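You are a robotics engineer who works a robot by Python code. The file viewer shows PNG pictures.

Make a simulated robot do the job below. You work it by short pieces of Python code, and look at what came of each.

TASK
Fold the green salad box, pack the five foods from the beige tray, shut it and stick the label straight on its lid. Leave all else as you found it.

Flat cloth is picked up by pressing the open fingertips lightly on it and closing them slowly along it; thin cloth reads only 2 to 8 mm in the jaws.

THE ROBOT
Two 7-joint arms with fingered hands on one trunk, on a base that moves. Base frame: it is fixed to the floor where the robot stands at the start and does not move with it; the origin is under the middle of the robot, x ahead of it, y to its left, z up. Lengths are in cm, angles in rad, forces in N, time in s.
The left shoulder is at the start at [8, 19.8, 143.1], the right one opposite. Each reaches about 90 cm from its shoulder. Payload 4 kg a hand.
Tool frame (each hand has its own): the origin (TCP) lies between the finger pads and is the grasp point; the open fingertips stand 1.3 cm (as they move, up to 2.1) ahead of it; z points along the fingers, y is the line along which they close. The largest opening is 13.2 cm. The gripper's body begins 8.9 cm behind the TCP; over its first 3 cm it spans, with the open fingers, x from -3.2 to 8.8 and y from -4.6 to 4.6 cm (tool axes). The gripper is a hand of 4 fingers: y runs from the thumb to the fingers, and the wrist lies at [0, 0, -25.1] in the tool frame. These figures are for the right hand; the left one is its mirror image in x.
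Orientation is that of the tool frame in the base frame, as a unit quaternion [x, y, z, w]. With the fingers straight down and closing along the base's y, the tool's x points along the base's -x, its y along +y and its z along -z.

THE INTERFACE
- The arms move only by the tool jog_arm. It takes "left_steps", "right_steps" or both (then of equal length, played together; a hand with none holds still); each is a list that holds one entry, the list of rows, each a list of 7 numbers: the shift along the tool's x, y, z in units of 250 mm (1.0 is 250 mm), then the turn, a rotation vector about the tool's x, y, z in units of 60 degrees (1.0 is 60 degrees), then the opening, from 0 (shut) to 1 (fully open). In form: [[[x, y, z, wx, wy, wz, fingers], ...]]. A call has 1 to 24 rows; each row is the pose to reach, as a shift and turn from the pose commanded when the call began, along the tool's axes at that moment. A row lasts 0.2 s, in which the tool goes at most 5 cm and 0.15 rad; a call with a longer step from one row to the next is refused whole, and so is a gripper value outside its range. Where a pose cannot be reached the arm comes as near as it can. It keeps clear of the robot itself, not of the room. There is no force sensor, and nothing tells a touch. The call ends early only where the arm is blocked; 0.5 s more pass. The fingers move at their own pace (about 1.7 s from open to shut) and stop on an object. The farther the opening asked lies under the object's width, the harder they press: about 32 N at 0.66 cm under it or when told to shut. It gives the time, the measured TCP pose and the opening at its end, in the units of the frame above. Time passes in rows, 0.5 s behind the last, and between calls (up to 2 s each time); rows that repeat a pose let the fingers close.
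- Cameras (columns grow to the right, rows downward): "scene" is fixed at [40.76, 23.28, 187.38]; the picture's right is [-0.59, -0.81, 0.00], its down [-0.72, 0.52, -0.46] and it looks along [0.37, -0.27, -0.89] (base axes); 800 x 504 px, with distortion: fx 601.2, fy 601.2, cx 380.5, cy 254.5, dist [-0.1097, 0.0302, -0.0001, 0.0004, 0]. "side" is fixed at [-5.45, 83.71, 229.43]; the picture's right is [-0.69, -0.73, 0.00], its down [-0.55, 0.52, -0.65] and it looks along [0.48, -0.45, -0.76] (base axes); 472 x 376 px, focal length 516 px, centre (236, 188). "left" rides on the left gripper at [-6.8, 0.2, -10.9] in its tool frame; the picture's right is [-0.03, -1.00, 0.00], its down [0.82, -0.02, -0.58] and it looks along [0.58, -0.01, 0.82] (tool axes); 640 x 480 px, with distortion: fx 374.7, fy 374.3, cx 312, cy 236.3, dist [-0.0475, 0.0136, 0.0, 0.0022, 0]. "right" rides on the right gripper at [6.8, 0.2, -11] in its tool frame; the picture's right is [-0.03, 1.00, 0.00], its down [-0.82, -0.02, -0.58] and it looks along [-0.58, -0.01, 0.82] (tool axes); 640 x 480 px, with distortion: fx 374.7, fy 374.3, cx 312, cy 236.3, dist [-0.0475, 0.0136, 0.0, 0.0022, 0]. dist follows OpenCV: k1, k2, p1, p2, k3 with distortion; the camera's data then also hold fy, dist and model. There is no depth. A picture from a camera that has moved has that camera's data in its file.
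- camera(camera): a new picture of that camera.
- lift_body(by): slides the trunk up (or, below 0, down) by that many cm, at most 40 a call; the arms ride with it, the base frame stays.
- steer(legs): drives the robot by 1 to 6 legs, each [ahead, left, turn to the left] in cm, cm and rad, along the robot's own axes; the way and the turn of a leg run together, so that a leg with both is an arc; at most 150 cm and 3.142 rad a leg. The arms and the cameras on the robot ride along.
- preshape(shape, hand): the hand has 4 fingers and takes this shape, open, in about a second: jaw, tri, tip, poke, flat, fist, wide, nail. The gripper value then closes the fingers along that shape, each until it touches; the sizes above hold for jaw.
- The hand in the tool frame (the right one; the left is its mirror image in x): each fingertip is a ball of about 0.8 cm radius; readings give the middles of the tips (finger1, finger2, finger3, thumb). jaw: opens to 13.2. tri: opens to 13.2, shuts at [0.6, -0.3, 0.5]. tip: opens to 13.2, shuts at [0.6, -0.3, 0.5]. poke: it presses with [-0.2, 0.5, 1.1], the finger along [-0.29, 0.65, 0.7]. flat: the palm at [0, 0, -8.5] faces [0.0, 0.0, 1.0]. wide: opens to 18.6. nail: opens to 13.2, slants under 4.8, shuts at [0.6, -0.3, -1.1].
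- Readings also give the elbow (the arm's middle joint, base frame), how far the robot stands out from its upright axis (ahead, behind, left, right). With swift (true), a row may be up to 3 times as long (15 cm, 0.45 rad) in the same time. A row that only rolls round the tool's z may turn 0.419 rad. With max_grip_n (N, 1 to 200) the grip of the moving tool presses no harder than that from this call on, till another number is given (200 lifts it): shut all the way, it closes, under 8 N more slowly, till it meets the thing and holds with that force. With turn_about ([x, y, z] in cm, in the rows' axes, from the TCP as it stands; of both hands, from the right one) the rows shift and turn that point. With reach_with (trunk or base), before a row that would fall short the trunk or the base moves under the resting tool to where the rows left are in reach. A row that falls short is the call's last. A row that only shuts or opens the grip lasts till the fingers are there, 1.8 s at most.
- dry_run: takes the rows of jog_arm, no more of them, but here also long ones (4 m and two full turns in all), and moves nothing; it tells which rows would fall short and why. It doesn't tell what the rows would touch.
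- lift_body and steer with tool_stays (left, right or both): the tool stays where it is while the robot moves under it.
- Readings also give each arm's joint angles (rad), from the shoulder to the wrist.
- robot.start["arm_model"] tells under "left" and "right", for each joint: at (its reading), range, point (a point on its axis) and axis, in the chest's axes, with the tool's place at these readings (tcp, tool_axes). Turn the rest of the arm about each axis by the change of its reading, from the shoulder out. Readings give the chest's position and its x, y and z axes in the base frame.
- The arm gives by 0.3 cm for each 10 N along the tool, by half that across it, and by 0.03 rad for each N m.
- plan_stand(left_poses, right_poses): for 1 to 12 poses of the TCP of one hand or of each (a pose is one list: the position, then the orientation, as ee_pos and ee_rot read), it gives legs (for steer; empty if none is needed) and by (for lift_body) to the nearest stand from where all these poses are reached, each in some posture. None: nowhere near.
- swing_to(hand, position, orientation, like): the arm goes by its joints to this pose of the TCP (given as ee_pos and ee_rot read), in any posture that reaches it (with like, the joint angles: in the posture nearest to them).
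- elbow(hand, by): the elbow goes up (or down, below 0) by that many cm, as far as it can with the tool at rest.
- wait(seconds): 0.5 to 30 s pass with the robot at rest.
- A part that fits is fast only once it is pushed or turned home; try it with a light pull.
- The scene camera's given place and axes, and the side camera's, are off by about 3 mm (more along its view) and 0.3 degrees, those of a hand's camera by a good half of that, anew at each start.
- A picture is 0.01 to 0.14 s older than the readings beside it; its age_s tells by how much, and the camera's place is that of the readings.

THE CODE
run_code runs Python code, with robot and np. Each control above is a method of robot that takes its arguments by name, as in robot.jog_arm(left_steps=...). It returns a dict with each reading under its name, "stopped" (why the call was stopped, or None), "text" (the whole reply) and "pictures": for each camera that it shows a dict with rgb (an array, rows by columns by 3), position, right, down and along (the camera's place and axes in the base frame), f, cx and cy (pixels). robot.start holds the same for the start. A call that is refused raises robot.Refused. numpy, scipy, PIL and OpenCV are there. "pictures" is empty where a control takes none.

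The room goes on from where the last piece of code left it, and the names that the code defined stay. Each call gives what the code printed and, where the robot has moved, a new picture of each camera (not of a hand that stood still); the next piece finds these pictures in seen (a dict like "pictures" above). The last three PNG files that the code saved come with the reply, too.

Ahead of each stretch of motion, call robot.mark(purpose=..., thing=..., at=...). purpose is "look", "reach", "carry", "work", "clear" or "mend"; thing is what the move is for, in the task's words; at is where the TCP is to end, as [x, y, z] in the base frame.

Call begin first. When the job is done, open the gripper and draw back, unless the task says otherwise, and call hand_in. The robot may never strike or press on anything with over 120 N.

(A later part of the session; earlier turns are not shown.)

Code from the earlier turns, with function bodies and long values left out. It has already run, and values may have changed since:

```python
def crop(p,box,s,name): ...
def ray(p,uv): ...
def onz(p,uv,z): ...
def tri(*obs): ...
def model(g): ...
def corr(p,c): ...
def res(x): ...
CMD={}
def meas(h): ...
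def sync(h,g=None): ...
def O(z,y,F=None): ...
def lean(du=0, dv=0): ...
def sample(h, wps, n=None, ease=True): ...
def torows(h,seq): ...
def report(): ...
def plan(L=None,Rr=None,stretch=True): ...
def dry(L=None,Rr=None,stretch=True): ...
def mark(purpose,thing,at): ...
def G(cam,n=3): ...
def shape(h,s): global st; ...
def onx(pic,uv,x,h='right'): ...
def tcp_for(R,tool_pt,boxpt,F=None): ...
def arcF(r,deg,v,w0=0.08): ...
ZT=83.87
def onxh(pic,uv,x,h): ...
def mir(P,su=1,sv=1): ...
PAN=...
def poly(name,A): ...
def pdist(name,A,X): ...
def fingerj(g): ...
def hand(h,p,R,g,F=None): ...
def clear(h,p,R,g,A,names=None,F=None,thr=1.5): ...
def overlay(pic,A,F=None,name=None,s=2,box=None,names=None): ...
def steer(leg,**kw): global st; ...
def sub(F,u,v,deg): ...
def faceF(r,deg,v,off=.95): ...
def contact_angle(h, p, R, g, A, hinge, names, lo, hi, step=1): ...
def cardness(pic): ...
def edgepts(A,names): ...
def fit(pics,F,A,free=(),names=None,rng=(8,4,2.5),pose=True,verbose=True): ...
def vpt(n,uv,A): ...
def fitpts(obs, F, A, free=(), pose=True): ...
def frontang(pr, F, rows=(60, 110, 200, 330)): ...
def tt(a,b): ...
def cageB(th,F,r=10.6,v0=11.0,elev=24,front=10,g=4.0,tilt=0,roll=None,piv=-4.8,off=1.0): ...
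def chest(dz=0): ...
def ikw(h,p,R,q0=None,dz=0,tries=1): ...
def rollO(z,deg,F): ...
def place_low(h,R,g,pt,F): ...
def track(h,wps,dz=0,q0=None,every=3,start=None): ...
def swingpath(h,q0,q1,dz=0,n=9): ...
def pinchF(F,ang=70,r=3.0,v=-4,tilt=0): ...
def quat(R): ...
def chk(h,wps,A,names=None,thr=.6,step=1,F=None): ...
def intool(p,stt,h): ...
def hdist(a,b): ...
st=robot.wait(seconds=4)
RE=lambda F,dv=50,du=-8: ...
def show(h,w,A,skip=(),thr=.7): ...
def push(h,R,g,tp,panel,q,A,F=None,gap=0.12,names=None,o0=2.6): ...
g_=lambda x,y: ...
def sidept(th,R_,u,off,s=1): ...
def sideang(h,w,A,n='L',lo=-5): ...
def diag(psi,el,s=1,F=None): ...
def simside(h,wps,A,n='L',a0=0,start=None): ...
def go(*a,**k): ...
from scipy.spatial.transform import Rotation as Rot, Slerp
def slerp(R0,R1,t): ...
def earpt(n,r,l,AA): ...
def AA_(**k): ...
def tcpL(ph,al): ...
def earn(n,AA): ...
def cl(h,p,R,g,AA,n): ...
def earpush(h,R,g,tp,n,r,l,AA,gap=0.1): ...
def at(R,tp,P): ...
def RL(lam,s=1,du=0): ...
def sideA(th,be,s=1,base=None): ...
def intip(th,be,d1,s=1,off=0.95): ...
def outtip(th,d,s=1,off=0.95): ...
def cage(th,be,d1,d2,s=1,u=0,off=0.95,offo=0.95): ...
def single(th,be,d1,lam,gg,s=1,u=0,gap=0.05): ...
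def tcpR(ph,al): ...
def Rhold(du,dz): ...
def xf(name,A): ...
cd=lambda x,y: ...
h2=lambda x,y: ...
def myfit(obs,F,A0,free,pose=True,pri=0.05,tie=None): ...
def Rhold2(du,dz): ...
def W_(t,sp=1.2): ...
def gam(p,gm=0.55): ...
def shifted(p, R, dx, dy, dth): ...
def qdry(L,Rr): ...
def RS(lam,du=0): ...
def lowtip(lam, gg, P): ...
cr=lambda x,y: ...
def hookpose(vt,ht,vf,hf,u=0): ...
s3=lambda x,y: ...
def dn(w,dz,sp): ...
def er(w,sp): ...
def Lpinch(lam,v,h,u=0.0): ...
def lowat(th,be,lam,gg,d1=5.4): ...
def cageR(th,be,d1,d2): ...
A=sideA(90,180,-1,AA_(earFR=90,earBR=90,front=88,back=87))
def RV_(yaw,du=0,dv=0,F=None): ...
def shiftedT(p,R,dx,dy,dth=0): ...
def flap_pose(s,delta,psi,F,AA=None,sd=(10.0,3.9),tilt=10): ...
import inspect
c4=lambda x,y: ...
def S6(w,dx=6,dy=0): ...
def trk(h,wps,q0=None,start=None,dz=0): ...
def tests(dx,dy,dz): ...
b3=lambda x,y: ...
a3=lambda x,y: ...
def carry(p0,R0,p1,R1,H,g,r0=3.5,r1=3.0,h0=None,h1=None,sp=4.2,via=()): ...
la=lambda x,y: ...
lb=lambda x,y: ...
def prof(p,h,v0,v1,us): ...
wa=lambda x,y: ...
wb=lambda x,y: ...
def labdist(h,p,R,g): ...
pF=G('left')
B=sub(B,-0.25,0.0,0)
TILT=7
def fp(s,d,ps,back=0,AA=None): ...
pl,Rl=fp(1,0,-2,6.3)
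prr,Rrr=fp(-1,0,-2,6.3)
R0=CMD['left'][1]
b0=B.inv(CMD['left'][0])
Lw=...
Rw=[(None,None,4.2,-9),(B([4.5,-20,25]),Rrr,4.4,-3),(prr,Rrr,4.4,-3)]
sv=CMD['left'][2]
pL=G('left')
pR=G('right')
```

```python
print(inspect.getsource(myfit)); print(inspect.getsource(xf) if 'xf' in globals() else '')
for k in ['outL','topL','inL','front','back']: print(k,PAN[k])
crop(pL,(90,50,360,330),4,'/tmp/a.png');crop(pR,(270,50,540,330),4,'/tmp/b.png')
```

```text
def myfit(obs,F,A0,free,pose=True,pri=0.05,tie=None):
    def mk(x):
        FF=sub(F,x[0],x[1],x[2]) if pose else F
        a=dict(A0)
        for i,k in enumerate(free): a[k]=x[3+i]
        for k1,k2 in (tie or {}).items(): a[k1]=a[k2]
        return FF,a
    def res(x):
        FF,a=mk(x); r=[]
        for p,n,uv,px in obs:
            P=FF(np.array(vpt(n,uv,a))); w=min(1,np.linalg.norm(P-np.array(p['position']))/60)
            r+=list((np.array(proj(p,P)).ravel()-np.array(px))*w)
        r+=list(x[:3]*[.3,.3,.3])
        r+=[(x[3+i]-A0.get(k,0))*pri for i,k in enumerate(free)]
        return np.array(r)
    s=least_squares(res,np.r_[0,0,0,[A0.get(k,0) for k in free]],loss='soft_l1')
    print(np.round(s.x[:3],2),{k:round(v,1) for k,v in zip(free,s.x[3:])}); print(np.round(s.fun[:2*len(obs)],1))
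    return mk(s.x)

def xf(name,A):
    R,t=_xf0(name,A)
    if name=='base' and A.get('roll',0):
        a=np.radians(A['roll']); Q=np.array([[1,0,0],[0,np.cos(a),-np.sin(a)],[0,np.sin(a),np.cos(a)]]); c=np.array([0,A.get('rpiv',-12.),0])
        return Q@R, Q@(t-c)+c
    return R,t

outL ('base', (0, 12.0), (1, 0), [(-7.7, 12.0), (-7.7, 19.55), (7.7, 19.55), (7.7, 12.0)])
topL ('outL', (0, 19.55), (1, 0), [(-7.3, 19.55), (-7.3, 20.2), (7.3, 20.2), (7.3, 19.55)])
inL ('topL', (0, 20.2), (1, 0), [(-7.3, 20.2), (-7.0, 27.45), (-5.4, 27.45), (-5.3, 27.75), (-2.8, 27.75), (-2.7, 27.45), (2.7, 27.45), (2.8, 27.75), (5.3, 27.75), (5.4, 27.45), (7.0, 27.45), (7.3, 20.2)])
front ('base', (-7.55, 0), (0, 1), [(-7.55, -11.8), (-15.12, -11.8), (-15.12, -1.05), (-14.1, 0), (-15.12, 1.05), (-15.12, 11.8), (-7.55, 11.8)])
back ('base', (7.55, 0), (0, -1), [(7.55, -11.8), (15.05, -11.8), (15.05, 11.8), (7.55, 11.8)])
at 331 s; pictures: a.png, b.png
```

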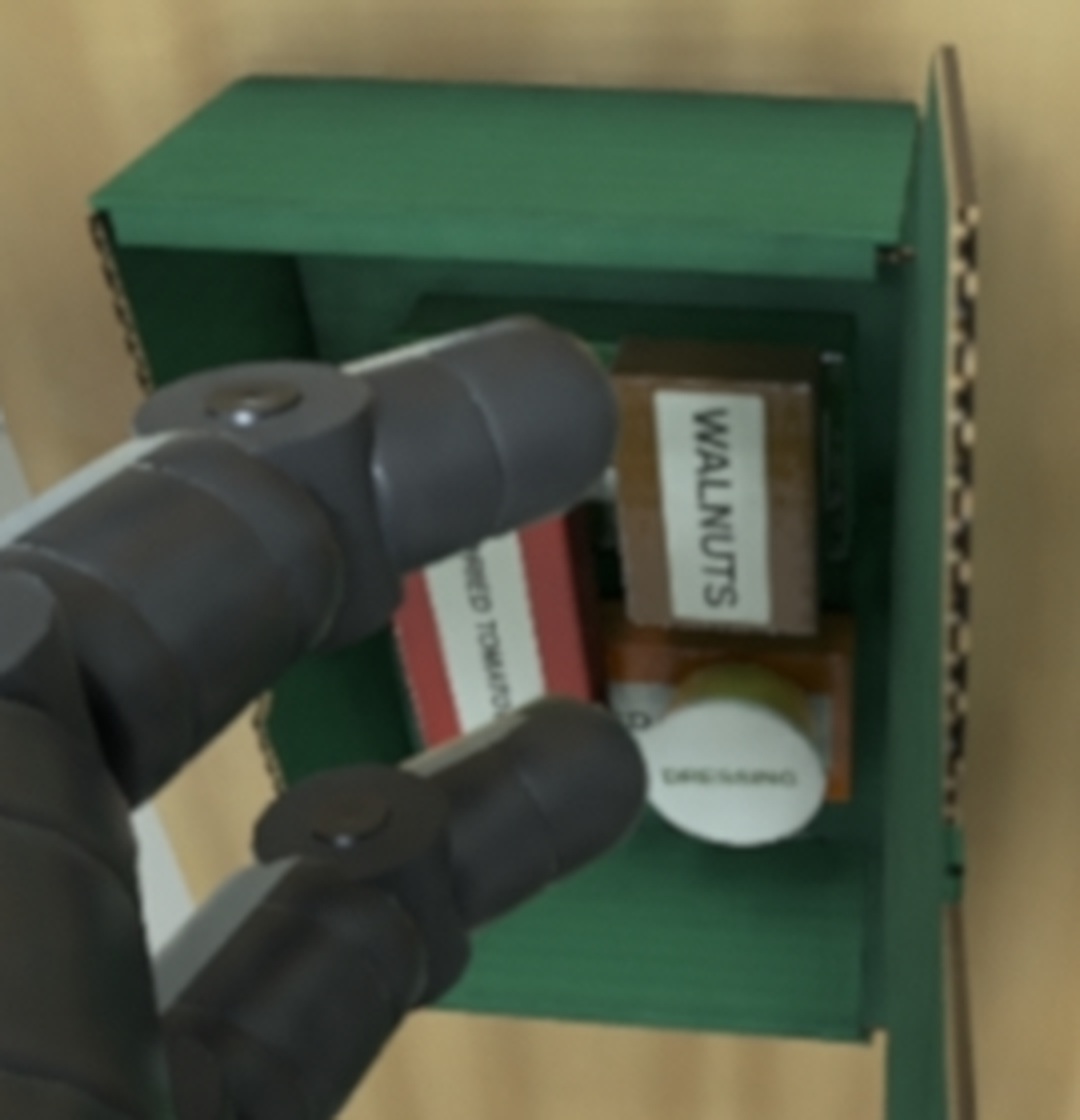

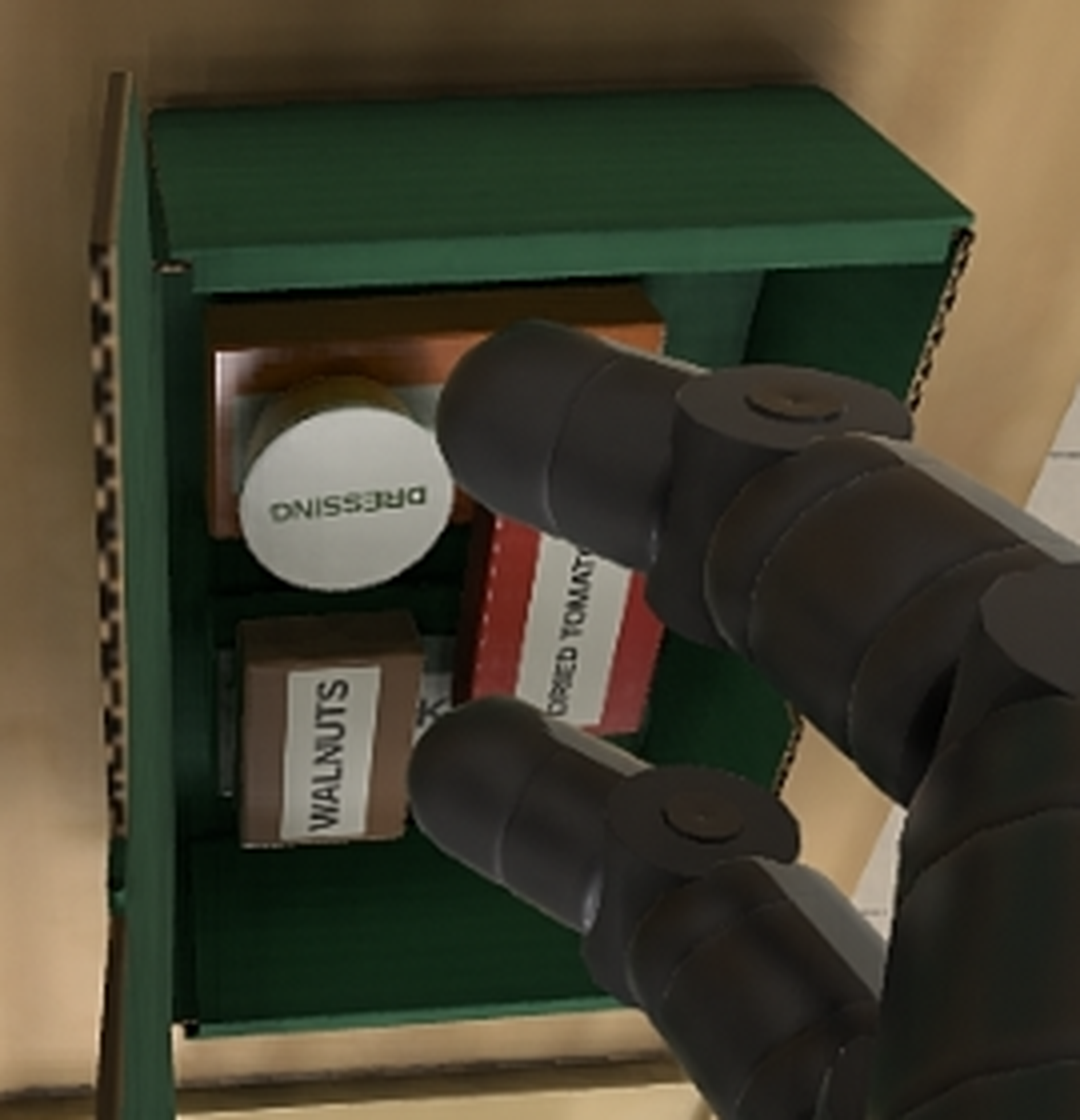

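```python
La=lambda x,y:(90+x/4-.375,50+y/4-.375); Ra=lambda x,y:(270+x/4-.375,50+y/4-.375)
# top strip rear corners seen from both cameras
for n,ql,qr in [('L top rear outer',(876,243),(200,1037)),('L top rear inner',(875,279),(199,1023)),('R top rear outer',(866,1041),(190,258)),('R top rear inner',(866,1024),(194,292)),('cup',(735,772),(347,499))]:
    X,e=tri((pL,La(*ql)),(pR,Ra(*qr)));print(n,B.inv(X).round(2),e)
for n,p,f_,qs in [('L',pL,La,[((245,76),.15),((917,104),.15),((88,201),7.7),((113,206),7.7),((117,245),7.7),((903,245),7.7)]),('R',pR,Ra,[((820,87),.15),((152,112),.15),((975,215),7.7),((948,222),7.7),((940,261),7.7),((163,256),7.7)])]:
    print(n,[B.inv(onz(p,f_(*q),ZT+h))[:2].round(2).tolist() for q,h in qs])
# flap corners on the plane u=const: use known flap depth
def onu(p,uv,u):
    o=B.inv(np.array(p['position']));d=B.R.T@ray(p,uv);return o+d*(u-o[0])/d[0]
def onv(p,uv,v):
    o=B.inv(np.array(p['position']));d=B.R.T@ray(p,uv);return o+d*(v-o[1])/d[1]
print('L',onv(pL,La(966,208),17.55).round(2),onv(pL,La(943,46),17.55).round(2),onv(pL,La(954,825),11.4).round(2))
print('R',onv(pR,Ra(100,245),-17.55).round(2),onv(pR,Ra(121,72),-17.55).round(2),onv(pR,Ra(117,838),-11.4).round(2))
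print(np.round(vpt('dustL',(27,17.55),A),2),np.round(vpt('dustL',(22,17.55),A),2),np.round(vpt('lid',(15.05,0),A),2))
```

```text
L top rear outer [ 7.11 11.98  8.08] [array([0.1, 0. ]), array([ 0., -0.])]
L top rear inner [ 7.12 11.29  8.09] [array([0.3, 0. ]), array([ 0.2, -0. ])]
R top rear outer [  7.22 -12.03   7.86] [array([-0.5, -0. ]), array([-0.7,  0. ])]
R top rear inner [  7.17 -11.31   7.81] [array([-0.7, -0. ]), array([-1.1,  0. ])]
cup [ 3.28 -4.48  4.92] [array([-0.5,  0. ]), array([-0.5, -0. ])]
L [[-8.14, 11.88], [7.37, 11.89], [-8.14, 11.93], [-7.66, 11.85], [-7.83, 11.06], [7.58, 11.81]]
R [[-8.28, -12.12], [7.41, -12.14], [-8.33, -12.16], [-7.82, -12.04], [-7.92, -11.22], [7.67, -12.03]]
L [ 8.87 17.55 20.2 ] [ 8.4  17.55 15.1 ] [ 9.19 11.4  22.48]
R [  9.04 -17.55  19.74] [  8.56 -17.55  14.19] [  9.24 -11.4   22.51]
[ 8.65 17.55 19.52] [ 8.3  17.55 14.53] [7.81 0.   7.6 ]
at 331 s; pictures: none, as the robot has not moved
```

```python
A.update(lid=-3.3)
BIAS={'left':np.array([-.27,-.3,.35]),'right':np.array([-.29,-.2,.4])}
def fpc(s,d,ps,back=0):
    p,R=fp(s,d,ps,back);h='left' if s>0 else 'right'
    # real mid-plane hinge: 0.05 behind, 0.2 above the model; side hinge 0.1 inside when folded
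    return p+B.d(np.array([.05,-.05-s*.1*np.sin(np.radians(min(d,90))),.2])-BIAS[h]),R
seq=[(0,-3.3),(16,-3.3),(32,-3),(48,-2.5),(64,-2),(80,-1),(96,2),(96,15),(95,28),(94,40),(93,52)]
for s,h in((1,'left'),(-1,'right')):
    for d,ps in seq[::2]:
        p,R=fp(s,d,ps);k='dustL' if s>0 else 'dustR'
        print(h,d,ps,B.inv(p).round(1),clear(h,p,R,.3,AA_(dustL=d,dustR=d,lid=ps),names=[n for n in PAN if n!=k],thr=1.0))
Lw=[fpc(1,d,ps)+(0,) for d,ps in seq];Rw=[fpc(-1,d,ps)+(0,) for d,ps in seq]
r=dry(Lw,Rw);print(r['text'][:600])
```

```text
left 0 -3.3 [ 8.8 15.1 18. ] {}
left 32 -3 [ 6.6 14.5 18.2] {}
left 64 -2 [ 5.  12.8 18.3] {}
left 96 2 [ 3.9 10.7 18.1] {}
left 95 28 [-0.3 10.8 15.3] {}
left 93 52 [-2.8 10.9 11.3] {'outL': (0.98, 'T3.0'), 'topL': (0.94, 'T3.0'), 'inL': (0.95, 'T3.0')}
right 0 -3.3 [  8.8 -15.1  18. ] {}
right 32 -3 [  6.6 -14.5  18.2] {}
right 64 -2 [  5.  -12.8  18.3] {}
right 96 2 [  3.9 -10.7  18.1] {}
right 95 28 [ -0.3 -10.8  15.3] {}
right 93 52 [ -2.8 -10.9  11.3] {'topR': (0.93, 'T3.0'), 'inR': (0.93, 'T3.0')}
22 rows: every row is in reach
left fingertips at the last pose, as now bent (base frame): [[65.9, -4.5, 93.7], [67.8, -4.0, 96.7], [66.6, 1.9, 96.5], [64.7, 1.4, 93.4]]
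right fingertips at the last pose, as now bent (base frame): [[68.4, -19.8, 93.7], [70.3, -19.6, 96.8], [71.1, -25.6, 96.5], [69.1, -25.7, 93.5]]
every row is in reach
left fingertips at the last pose, as now bent (base frame): [[65.9, -4.5, 93.7], [67.8, -4.0, 96.7], [66.6, 1.9, 96.5], [64.7, 1.4, 93.4]]
right fingertips at the last pose, as now bent (base frame): [[68.4, -19.8, 93.7], [70.3, -19.6, 96.8], [71.1, -25.6, 96.5], [69.1, -25.7, 93.5]]
at 331 s; pictures: scene, side
```

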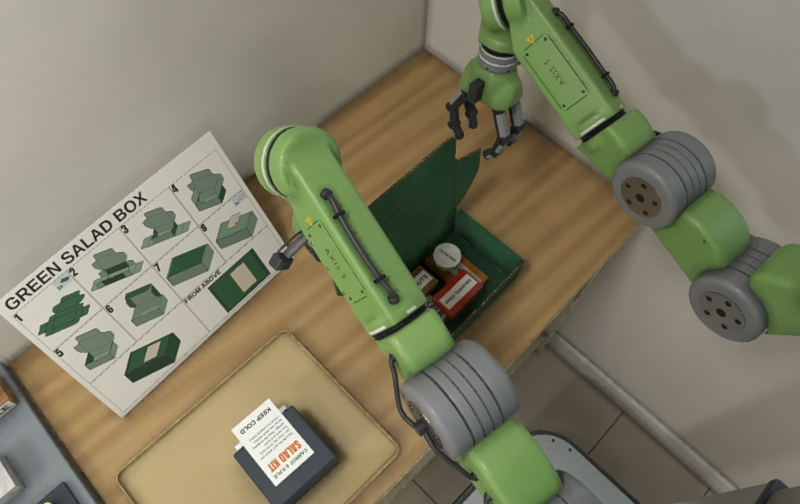

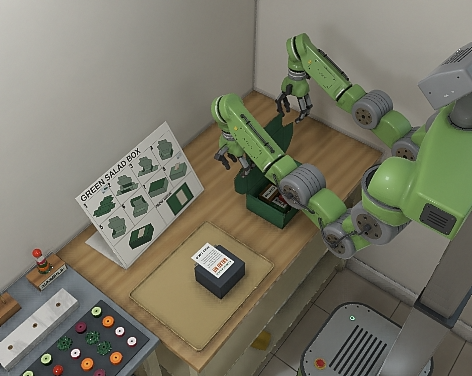

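```python
pl,Rl=fpc(1,0,-3.3);prr,Rrr=fpc(-1,0,-3.3)
mark('reach','dust flaps of the salad box',pl)
go([(fpc(1,0,-3.3,3)[0],Rl,3.4,-1),(pl,Rl,2.4,-2)],[(fpc(-1,0,-3.3,3)[0],Rrr,3.4,-1),(prr,Rrr,2.4,-2)],rep=False)
go([(None,None,0,-1)],[(None,None,0,-1)],max_grip_n=18)
```

```text
left tcp [ 8.65 15.08 18.2 ] err [-0.45 -0.23  0.3 ] rot [ 0.6  0.1 -0.2] w 0.07 q [-0.15  0.4   1.06  0.4   1.13 -2.51 -1.93]
   tips [[8.01, 16.81, 17.69], [8.09, 13.28, 18.05], [9.37, 13.23, 17.91], [9.18, 16.88, 17.53]]
right tcp [  8.78 -15.08  18.22] err [-0.34 -0.17  0.37] rot [ 0.  -0.1  0.2] w 0.0 q [ 0.08  0.44  1.03  0.39  2.23  2.56 -1.1 ]
   tips [[8.03, -16.78, 17.46], [7.98, -13.18, 18.17], [9.26, -13.29, 17.93], [9.24, -16.88, 17.43]]
clock 334.7 stopped None trunk [-76.6, 7.4]
at 335 s; pictures: scene, right, left, side
```

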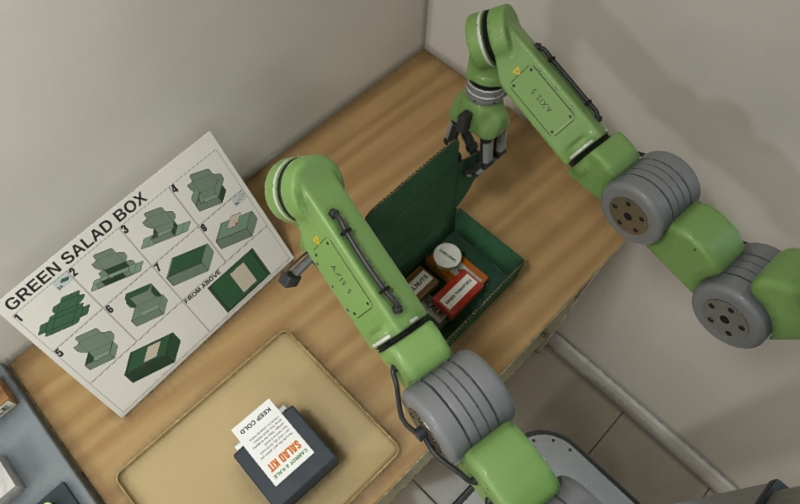

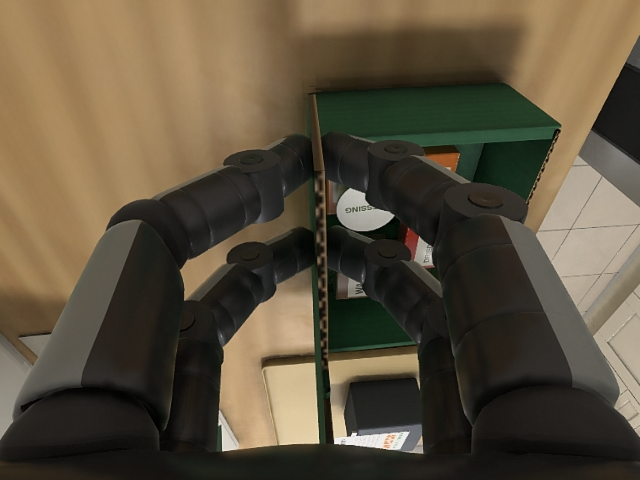

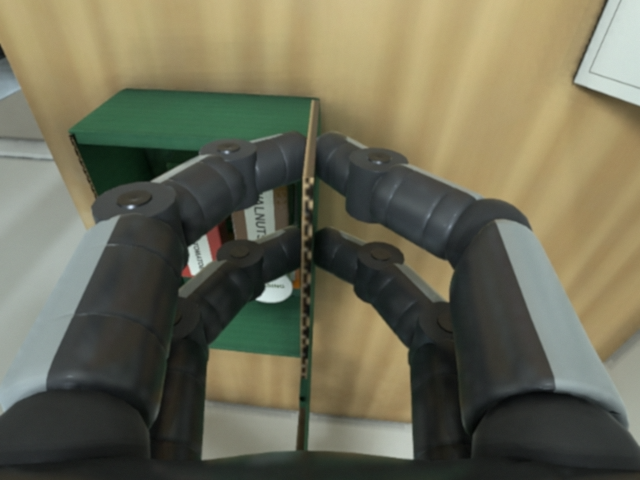

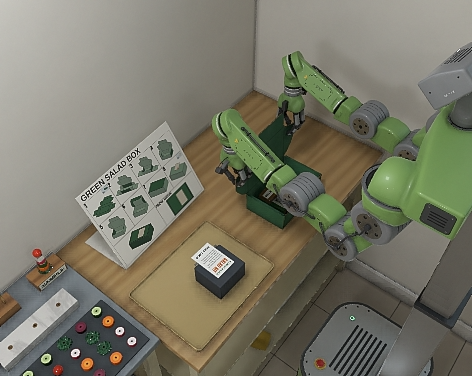

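```python
sq=[(d,np.interp(d,[0,64,96],[-3.3,-2,2])) for d in np.linspace(0,96,15)[1:]]
Lw=[fpc(1,d,ps)+(0,-1) for d,ps in sq];Rw=[fpc(-1,d,ps)+(0,-1) for d,ps in sq]
mark('work','dust flaps of the salad box',Lw[-1][0])
go(Lw,Rw)
pL=G('left');pR=G('right');pS=G('scene');pD=G('side')
A.update(dustL=96,dustR=96,lid=2)
overlay(pL,A,B,'/tmp/a.png',1.5,names=['lid','dustL','tuck','back','topL','inL']);overlay(pR,A,B,'/tmp/b.png',1.5,names=['lid','dustR','tuck','back','topR','inR'])
```

```text
left tcp [ 3.63 10.6  18.42] err [-0.56 -0.24  0.48] rot [ 0.3  0.  -0.1] w 0.1 q [-0.36 -0.05  1.5   0.47  0.76 -2.28 -0.28]
   tips [[1.98, 9.83, 17.83], [5.48, 10.25, 18.24], [5.39, 11.54, 18.22], [1.74, 11.05, 17.79]]
right tcp [  3.7  -10.61  18.24] err [-0.51 -0.17  0.35] rot [ 0.2 -0.1  0.2] w 0.0 q [-0.07 -0.04  1.13  1.03  2.01  2.66  0.59]
   tips [[2.08, -9.75, 17.42], [5.67, -10.01, 18.13], [5.43, -11.29, 18.0], [1.86, -10.94, 17.49]]
clock 338.0 stopped None trunk [-76.6, 7.4]
at 338 s; pictures: scene, right, left, side, a.png, b.png
```

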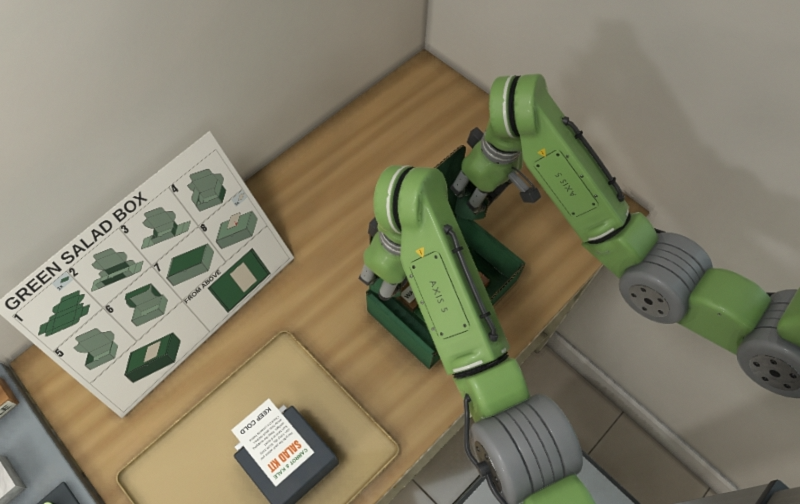

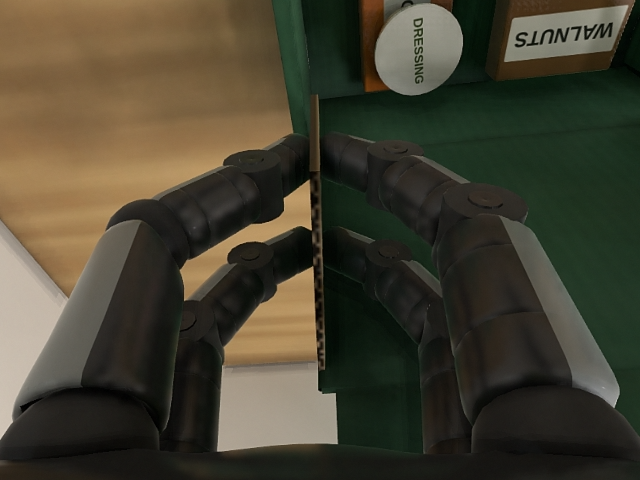

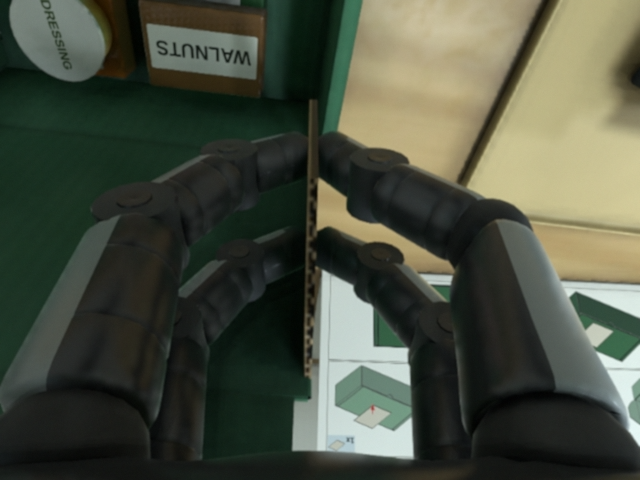

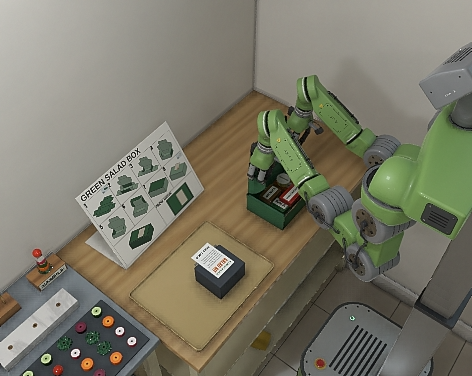

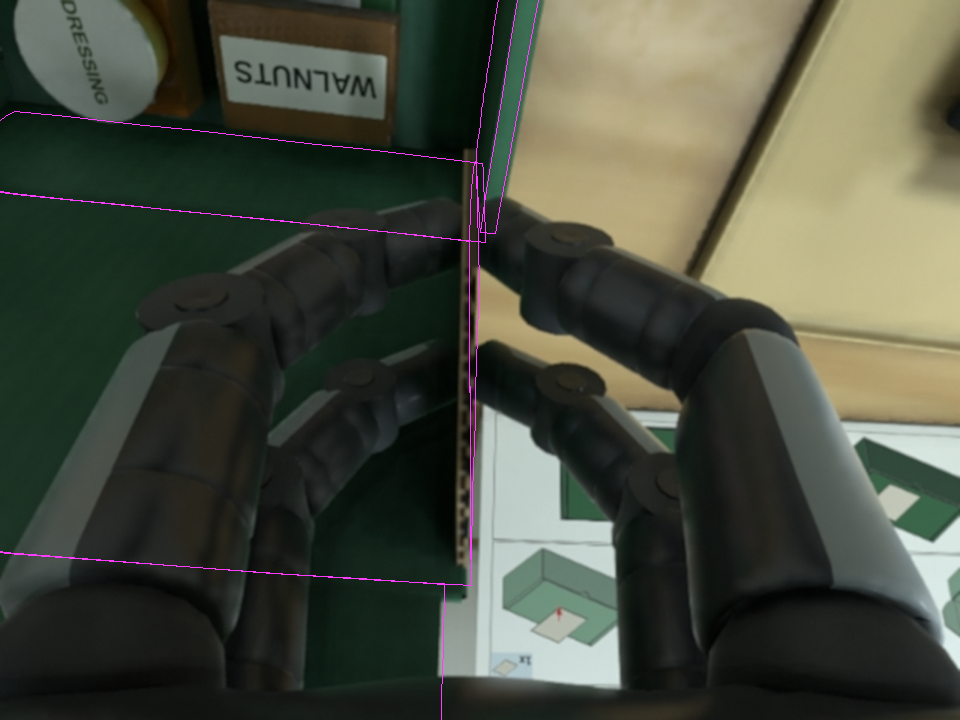

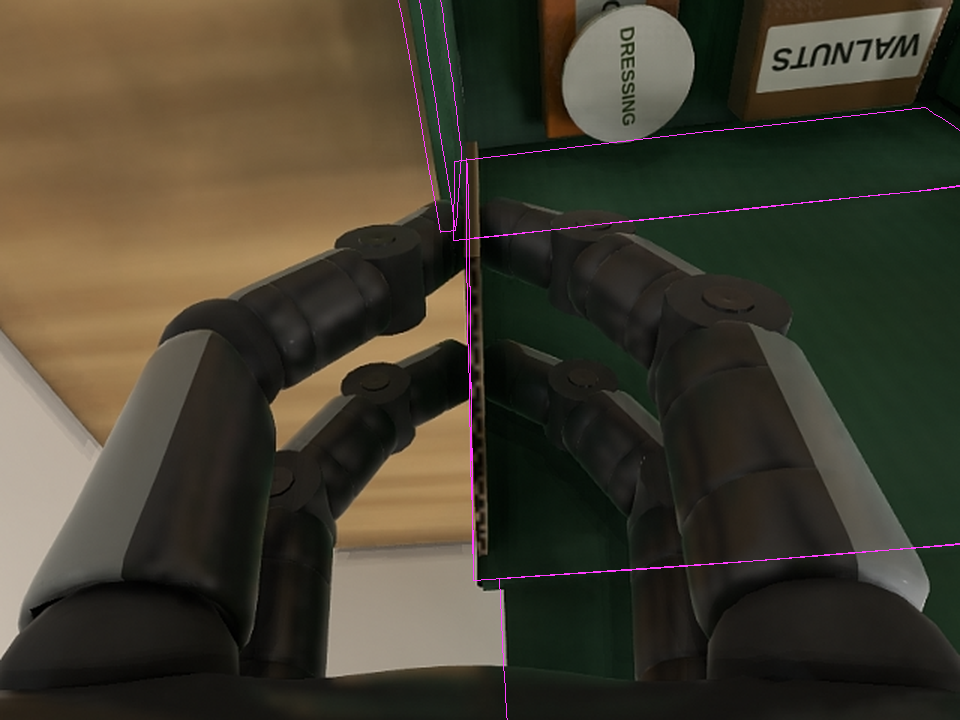

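```python
sq=[(np.interp(ps,[2,30,53],[96,95,92.5]),ps) for ps in np.linspace(2,53,10)[1:]]
Lw=[fpc(1,d,ps)+(0,-1) for d,ps in sq];Rw=[fpc(-1,d,ps)+(0,-1) for d,ps in sq]
r=qdry(Lw,Rw);print(r)
if r.startswith('every'):
    mark('work','lid of the salad box',Lw[-1][0])
    go(Lw,Rw)
    pL=G('left');pR=G('right');pS=G('scene');pD=G('side')
    A.update(dustL=92,dustR=92,lid=53)
    overlay(pL,A,B,'/tmp/a.png',1.5,names=['lid','dustL','tuck','back','topL','inL']);overlay(pR,A,B,'/tmp/b.png',1.5,names=['lid','dustR','tuck','back','topR','inR'])
```

```text
every row is in reach
left tcp [-2.86 10.97 11.26] err [-0.35 -0.1   0.28] rot [ 0.5 -0.1 -0.1] w 0.11 q [-0.71 -0.9   1.11  1.45 -0.47 -1.13 -0.27]
   tips [[-3.47, 10.31, 9.57], [-1.57, 10.5, 12.56], [-1.51, 11.72, 12.57], [-3.54, 11.55, 9.41]]
right tcp [ -3.01 -10.77  11.45] err [-0.51 -0.1   0.52] rot [0.2 0.  0.4] w 0.0 q [-0.1  -0.67  0.41  2.08  2.8   0.94  1.47]
   tips [[-3.53, -10.02, 9.7], [-1.71, -10.06, 12.88], [-1.71, -11.36, 12.66], [-3.58, -11.21, 9.56]]
clock 340.4 stopped None trunk [-76.6, 7.4]
at 340 s; pictures: scene, right, left, side, a.png, b.png
```

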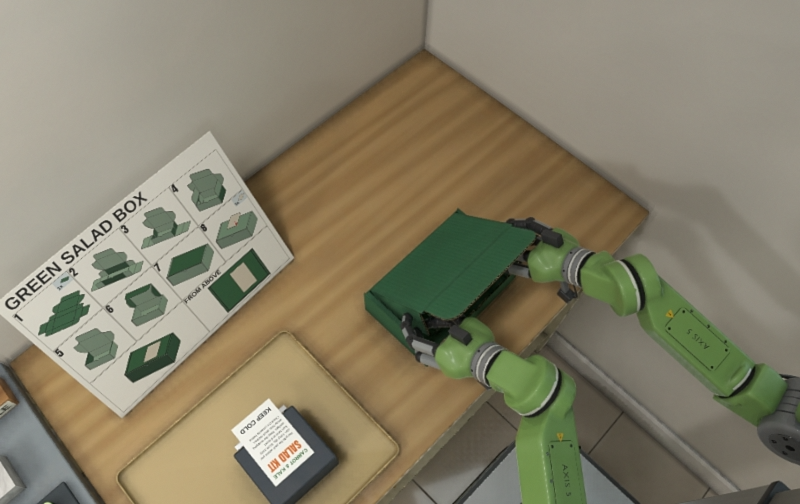

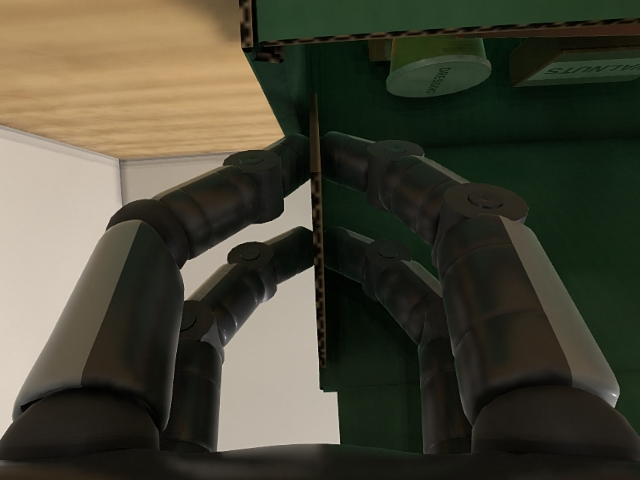

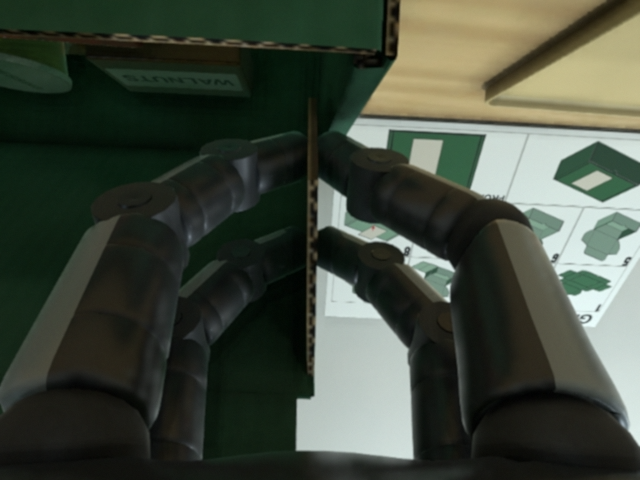

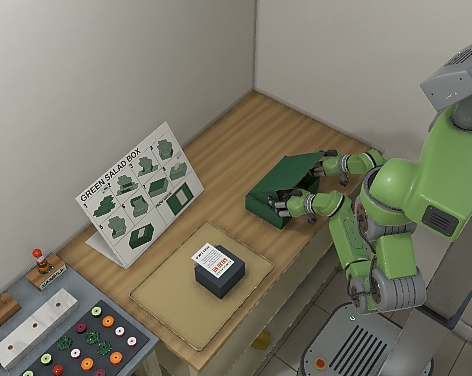

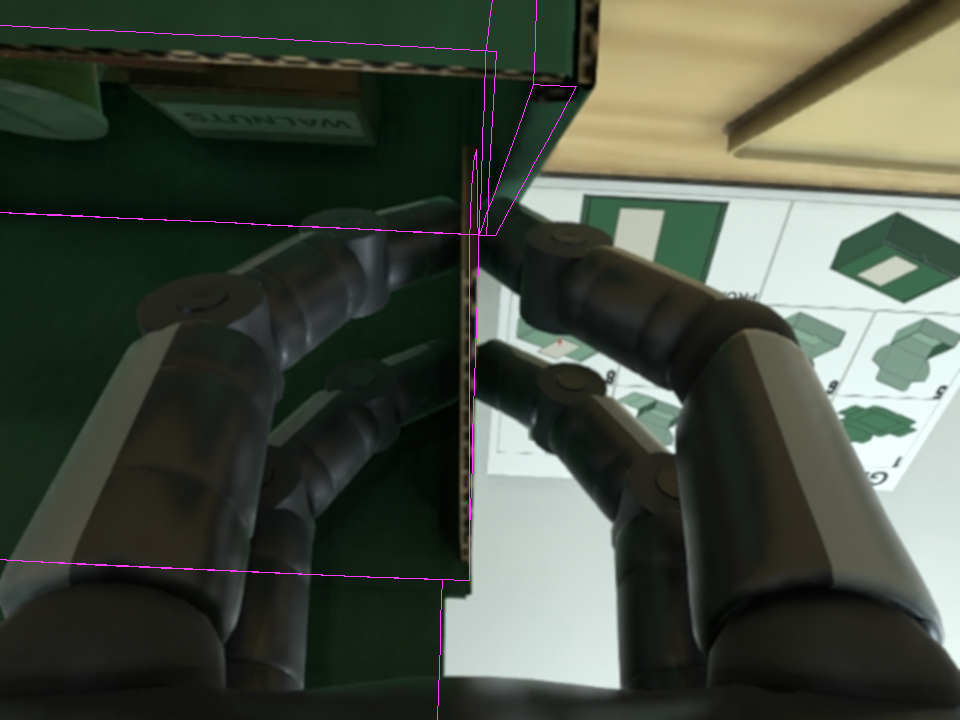

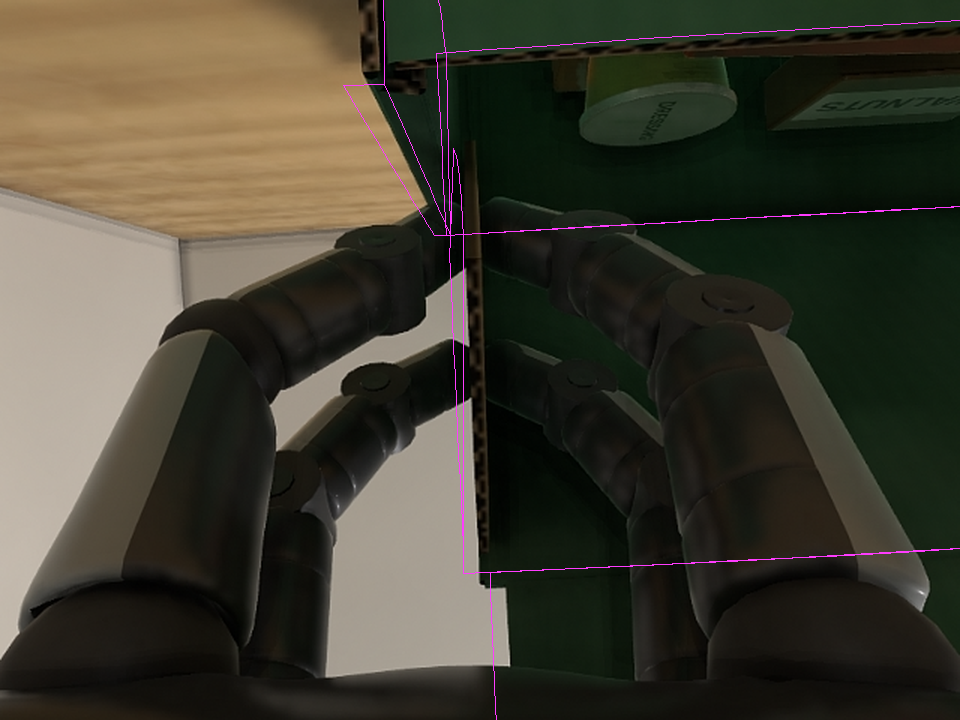

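```python
r=fit([pS,pD],B,A,free=('lid','tuck'),names=['base','front','back','lid','tuck','outL','outR'])
for n,p,qs in[('L',pL,[((395,45),7.7),((384,51),7.6),((200,42),7.6)]),('R',pR,[((243,46),7.7),((256,47),7.6),((450,34),7.6)])]:
    print(n,[B.inv(onz(p,q,ZT+h))[:2].round(2).tolist() for q,h in qs])
print('lid corner',onv(pL,(313,396),11.3).round(2),onv(pL,(297,398),10.7).round(2),onv(pR,(321,391),-10.9).round(2),onv(pR,(338,392),-10.3).round(2), np.round(vpt('lid',(29.95,11.1),A),2))
overlay(pS,A,B,'/tmp/b.png',4,(340,180,600,380),names=['base','front','back','lid','tuck','outL','outR','topL'])
```

```text
fit [-0.14  0.21 -0.35 53.1  -4.9 ] n [189, 230] med 0.171
L [[-8.04, 12.2], [-7.5, 12.09], [-7.39, 8.03]]
R [[-7.87, -11.79], [-7.56, -11.56], [-7.52, -7.25]]
lid corner [-1.43 11.3  18.49] [ 0.19 10.7  19.41] [  1.8 -10.9  20. ] [-27.09 -10.3    6.09] [-3.77 11.1  16.97]
at 340 s; pictures: b.png
```

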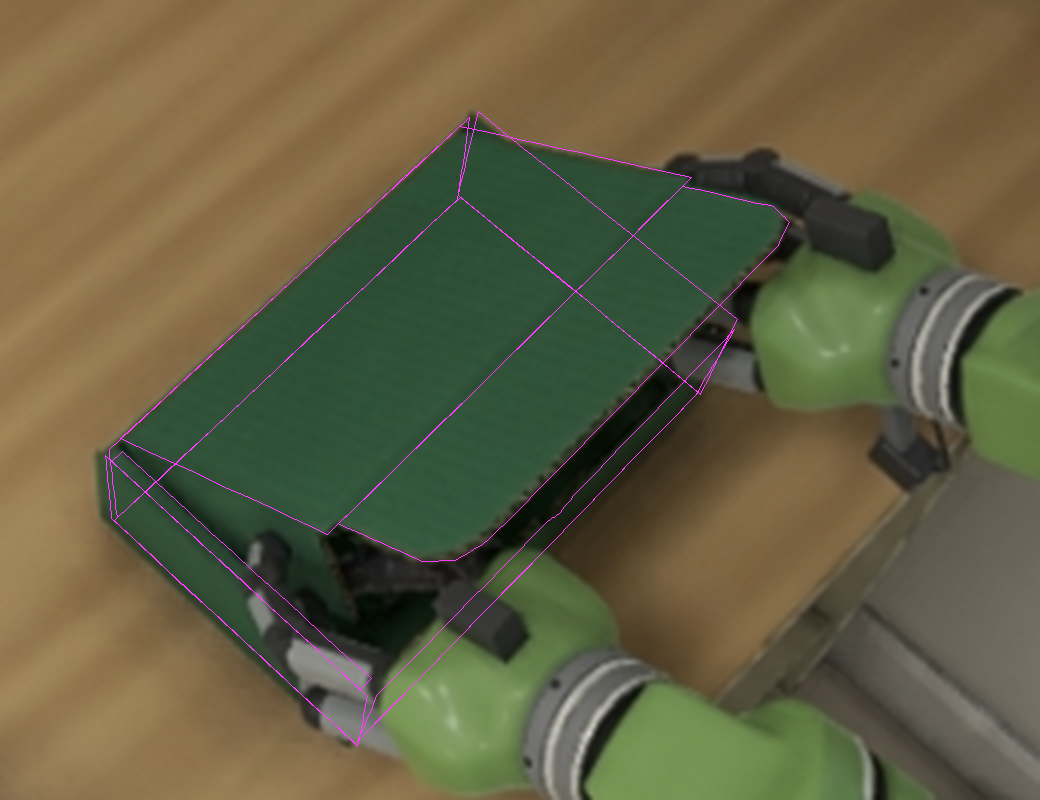

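```python
B=sub(B,0,0.22,0)
HN=np.array([7.85,7.72]);LL=14.9
def tuckpt(al,th,d,off=0.85):
    a,e=np.radians(al),np.radians(al-th)
    C=HN+LL*np.array([-np.cos(a),np.sin(a)]);t=np.array([-np.cos(e),np.sin(e)]);n=np.array([np.sin(e),np.cos(e)])
    return C+d*t+off*n, C+6.9*t
def tuckpose(al,th,lam,d0=5.3,off=0.85,v=-0.8,dd=0):
    d=d0-0.8*np.radians(max(th-lam,0))+dd
    c,tip=tuckpt(al,th,d,off);R=RS(0,-lam)
    return B([c[0],v,c[1]])-R@np.array([-1.8,0,0.5]),R
print(B.R.T@RS(0,-20))
def AL(al,th=0): return AA_(lid=90-al+(90-A['back']),tuck=th,dustL=91,dustR=91)
print(np.round(vpt('tuck',(36.8,0),AL(39,0)),2),tuckpt(39,0,0)[1],np.round(vpt('tuck',(36.8,0),AL(30,104)),2),tuckpt(30,104,0)[1])
TS=[(39,0,0),(38.5,15,3),(38,30,6),(37.5,45,10),(37,60,14),(36,75,18),(35,90,22),(33,103,25),(28,105,25),(24,104,25),(20,100,25)]
for al,th,lam in TS:
    p,R=tuckpose(al,th,lam);print(al,th,B.inv(p).round(2),tuckpt(al,th,0)[1].round(2),clear('right',p,R,5,AL(al,th),thr=1.0))
```

```text
[[-0.94  -0.     0.342]
 [-0.     1.    -0.   ]
 [-0.342  0.    -0.94 ]]
[-9.09  0.   21.28] [-9.092 21.439] [-6.98  0.    8.46] [-6.956  8.537]
39 0 [-9.11 -0.8  21.59] [-9.09 21.44] {'tuck': (0.07, 'F3.0')}
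38.5 15 [-10.    -0.8   20.23] [-10.14  19.75] {'tuck': (0.08, 'F3.0')}
38 30 [-10.53  -0.8   18.74] [-10.72  17.85] {'tuck': (0.08, 'F3.0')}
37.5 45 [-10.71  -0.8   17.19] [-10.81  15.89] {'tuck': (0.07, 'F3.0')}
37 60 [-10.54  -0.8   15.7 ] [-10.4   13.99] {'tuck': (0.05, 'F3.0')}
36 75 [-10.11  -0.8   14.22] [-9.57 12.14] {'tuck': (0.02, 'F3.0')}
35 90 [-9.4  -0.8  12.98] [-8.31 10.61] {'tuck': (-0.01, 'F3.0')}
33 103 [-8.73 -0.8  11.86] [-7.01  9.35] {'tuck': (-0.04, 'F3.0')}
28 105 [-8.92 -0.8  10.52] [-6.86  7.99] {'tuck': (-0.06, 'T3.0')}
24 104 [-9.17 -0.8   9.49] [-6.96  6.99] {'tuck': (-0.07, 'F3.0')}
20 100 [-9.57 -0.8   8.47] [-7.35  6.02] {'front': (0.24, 'T3.0'), 'tuck': (-0.07, 'F3.0')}
at 340 s; pictures: none, as the robot has not moved
```

```python
p0,R0=CMD['right'][0],CMD['right'][1];z0=R0[:,2]
pt,Rt=tuckpose(39,0,0,off=1.3);pt=pt-B.d(BIAS['right'])
w2=p0-5*z0;print(B.inv(w2))
Rw=[(w2,R0,2.4,2.6),(w2+B.d([-1,-5,1.5]),slerp(R0,RS(0,-50),.9),2.4,3.5),(B([-9.3,-17.5,20]),RS(0,-36),2.6,3.5),(B([-9.6,-14,24]),RS(0,-22),3.5,3.5),(B([-9.2,-5,25]),RS(0,-6),5,3.5),(pt+[0,0,1.6],Rt,5,3),(pt,Rt,5,1.6)]
sv=CMD['right'][2];CMD['right'][2]=2.4
A1=AL(39,0)
print(len(sample('right',Rw)),qdry(None,Rw));chk('right',Rw,A1,thr=1.0)
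print([hdist(tuple(CMD['left']),x)[0] for x in sample('right',Rw)]);print(track('right',Rw));CMD['right'][2]=sv
```

```text
[ -6.736 -10.871  13.576]
13 right hand would fall short: row 3, 4, 5, 6, 10, 11, 12, 13 (row 3: joint 4, 5 at its end (1 is at the shoulder); short by 0.8 cm and 0.017 rad; the l
0 [ -4.6 -10.9  12.2] {'dustR': (0.91, 'T3.0')}
11 [-8.5 -0.6 23.1] {'tuck': (0.89, 'F3.0')}
12 [-8.5 -0.6 21.5] {'tuck': (0.33, 'F2.8')}
[9.6, 10.0, 13.4, 16.4, 17.8, 17.9, 16.6, 14.5, 11.4, 8.7, 6.2, 3.9, 3.1]
(2.19, array([-0.35, -0.54,  1.63,  1.04,  1.87,  2.83,  0.63]))
at 340 s; pictures: scene, side
```

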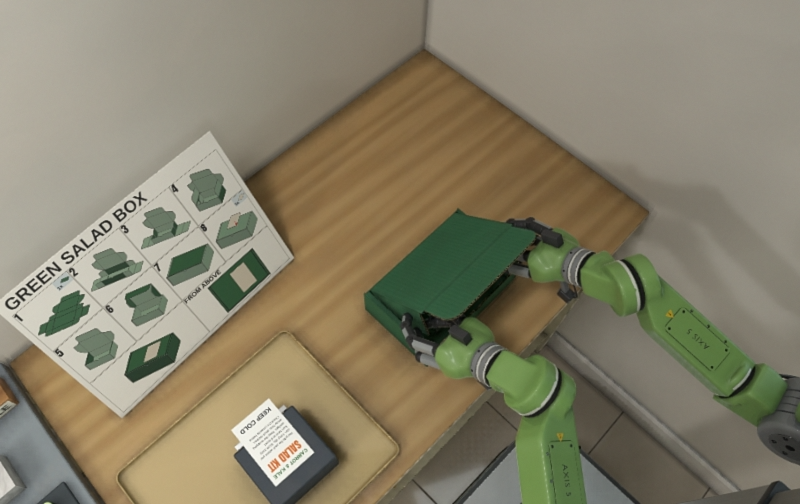

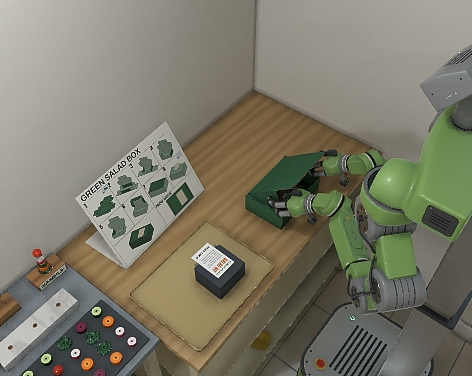

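```python
qa=np.array([-0.35,-0.54,1.6,1.04,1.87,2.7,0.63])
for al,th in[(39,-12),(39,0),(38,30),(37,60),(33,103),(20,100)]:
    o=[]
    for lam in(0,5,10,15,20,30,40):
        p,R=tuckpose(al,th,lam);e,q=ikw('right',p,R,qa);o.append((lam,round(float(e),2),round(float(q[4]),2),round(float(q[5]),2)))
    print(al,th,o)
qb=np.array(st['right_joint angles'])
def RY(lam,yaw): return B.R@Rot.from_euler('z',yaw,degrees=True).as_matrix()@B.R.T@RS(0,-lam)
for P in[(-6.7,-10.9,13.6),(-7,-14,14.5),(-7.5,-17,16.5),(-8.5,-17,21),(-9,-12,24.5),(-9,-5,25)]:
    print(P,[(lam,yw,round(float(ikw('right',B(P),RY(lam,yw),qb if lam>30 else qa)[0]),1)) for lam in(55,45,35,25,15) for yw in(0,-10)])
```

```text
39 -12 [(0, 2.29, 1.87, 2.83), (5, 0.94, 1.84, 2.83), (10, 0.0, 1.88, 2.75), (15, 0.0, 1.92, 2.66), (20, 0.0, 1.97, 2.54), (30, 0.0, 2.09, 2.26), (40, 0.0, 2.17, 1.95)]
39 0 [(0, 2.1, 1.87, 2.83), (5, 0.73, 1.84, 2.83), (10, 0.0, 1.89, 2.74), (15, 0.0, 1.93, 2.65), (20, 0.0, 1.98, 2.53), (30, 0.0, 2.09, 2.24), (40, 0.0, 2.17, 1.92)]
38 30 [(0, 0.72, 1.87, 2.83), (5, 0.0, 1.9, 2.77), (10, 0.0, 1.94, 2.68), (15, 0.0, 1.99, 2.57), (20, 0.0, 2.05, 2.43), (30, 0.0, 2.15, 2.13), (40, 0.0, 2.19, 1.82)]
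37 60 [(0, 0.0, 1.93, 2.77), (5, 0.0, 1.97, 2.68), (10, 0.0, 2.03, 2.57), (15, 0.0, 2.09, 2.44), (20, 0.0, 2.15, 2.29), (30, 0.0, 2.23, 1.99), (40, 0.0, 2.25, 1.68)]
33 103 [(0, 0.0, 2.03, 2.66), (5, 0.0, 2.1, 2.54), (10, 0.0, 2.16, 2.4), (15, 0.0, 2.22, 2.26), (20, 0.0, 2.27, 2.12), (30, 0.0, 2.33, 1.82), (40, 0.0, 2.33, 1.52)]
20 100 [(0, 0.0, 2.14, 2.52), (5, 0.0, 2.2, 2.39), (10, 0.0, 2.26, 2.26), (15, 0.0, 2.31, 2.12), (20, 0.0, 2.35, 1.98), (30, 0.0, 2.39, 1.68), (40, 0.0, 2.35, 1.4)]
(-6.7, -10.9, 13.6) [(55, 0, 0.0), (55, -10, 0.0), (45, 0, 0.0), (45, -10, 0.0), (35, 0, 0.0), (35, -10, 0.0), (25, 0, 0.0), (25, -10, 0.0), (15, 0, 0.0), (15, -10, 0.0)]
(-7, -14, 14.5) [(55, 0, 0.5), (55, -10, 0.0), (45, 0, 0.0), (45, -10, 0.0), (35, 0, 0.0), (35, -10, 0.0), (25, 0, 0.0), (25, -10, 0.0), (15, 0, 0.0), (15, -10, 0.0)]
(-7.5, -17, 16.5) [(55, 0, 1.4), (55, -10, 0.0), (45, 0, 0.0), (45, -10, 0.0), (35, 0, 0.0), (35, -10, 0.0), (25, 0, 0.0), (25, -10, 0.0), (15, 0, 0.0), (15, -10, 0.0)]
(-8.5, -17, 21) [(55, 0, 0.9), (55, -10, 0.0), (45, 0, 0.0), (45, -10, 0.0), (35, 0, 0.0), (35, -10, 0.0), (25, 0, 0.0), (25, -10, 0.0), (15, 0, 0.0), (15, -10, 0.0)]
(-9, -12, 24.5) [(55, 0, 0.0), (55, -10, 0.0), (45, 0, 0.0), (45, -10, 0.0), (35, 0, 0.0), (35, -10, 0.0), (25, 0, 0.0), (25, -10, 0.0), (15, 0, 0.0), (15, -10, 0.0)]
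(-9, -5, 25) [(55, 0, 0.0), (55, -10, 0.0), (45, 0, 0.0), (45, -10, 0.0), (35, 0, 0.0), (35, -10, 0.0), (25, 0, 0.0), (25, -10, 0.0), (15, 0, 0.1), (15, -10, 0.3)]
at 340 s; pictures: none, as the robot has not moved
```

```python
def tuckpose(al,th,lam,d0=5.3,off=0.85,v=-1.2,dd=0,lam0=12):
    d=d0-0.8*np.radians(max(th-(lam-lam0),0))+dd
    c,tip=tuckpt(al,th,d,off);R=RS(0,-lam)
    return B([c[0],v,c[1]])-R@np.array([-1.8,0,0.5]),R
pt,Rt=tuckpose(39,0,12,off=1.35);pt=pt-B.d(BIAS['right'])
w2=p0-4.8*z0
Rw=[(w2,R0,2.4,2.6),(B([-7.6,-15,15]),RY(50,-7),2.4,3.5),(B([-8.6,-17.3,19.5]),RY(39,-6),2.6,3.5),(B([-9.3,-14.5,24]),RY(28,-3),3.5,3.5),(B([-9.1,-6,24.8]),RY(18,0),5,3.5),(pt+[0,0,1.8],RS(0,-14),5,3),(pt,Rt,5,1.6)]
sv=CMD['right'][2];CMD['right'][2]=2.4
print(len(sample('right',Rw)),qdry(None,Rw));chk('right',Rw,A1,thr=1.0)
print([hdist(tuple(CMD['left']),x) for x in sample('right',Rw)][-3:]);print(track('right',Rw));CMD['right'][2]=sv
```

```text
12 every row is in reach
0 [ -4.6 -10.9  12.2] {'dustR': (0.91, 'T3.0')}
2 [ -7.4 -14.1  14.7] {'tuck': (0.84, 'F1.0')}
3 [ -8.1 -16.1  17.1] {'tuck': (0.56, 'F1.4')}
10 [-8.6 -1.  22.7] {'tuck': (0.33, 'F3.0')}
11 [-8.6 -1.  21.2] {'tuck': (0.37, 'T2.6')}
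[(5.8, 'palm', 'F2.0'), (3.7, 'palm', 'F2.0'), (2.9, 'palm', 'F2.0')]
(0.0, array([-0.39, -0.66,  1.57,  1.29,  1.93,  2.68,  0.77]))
at 340 s; pictures: scene, side
```

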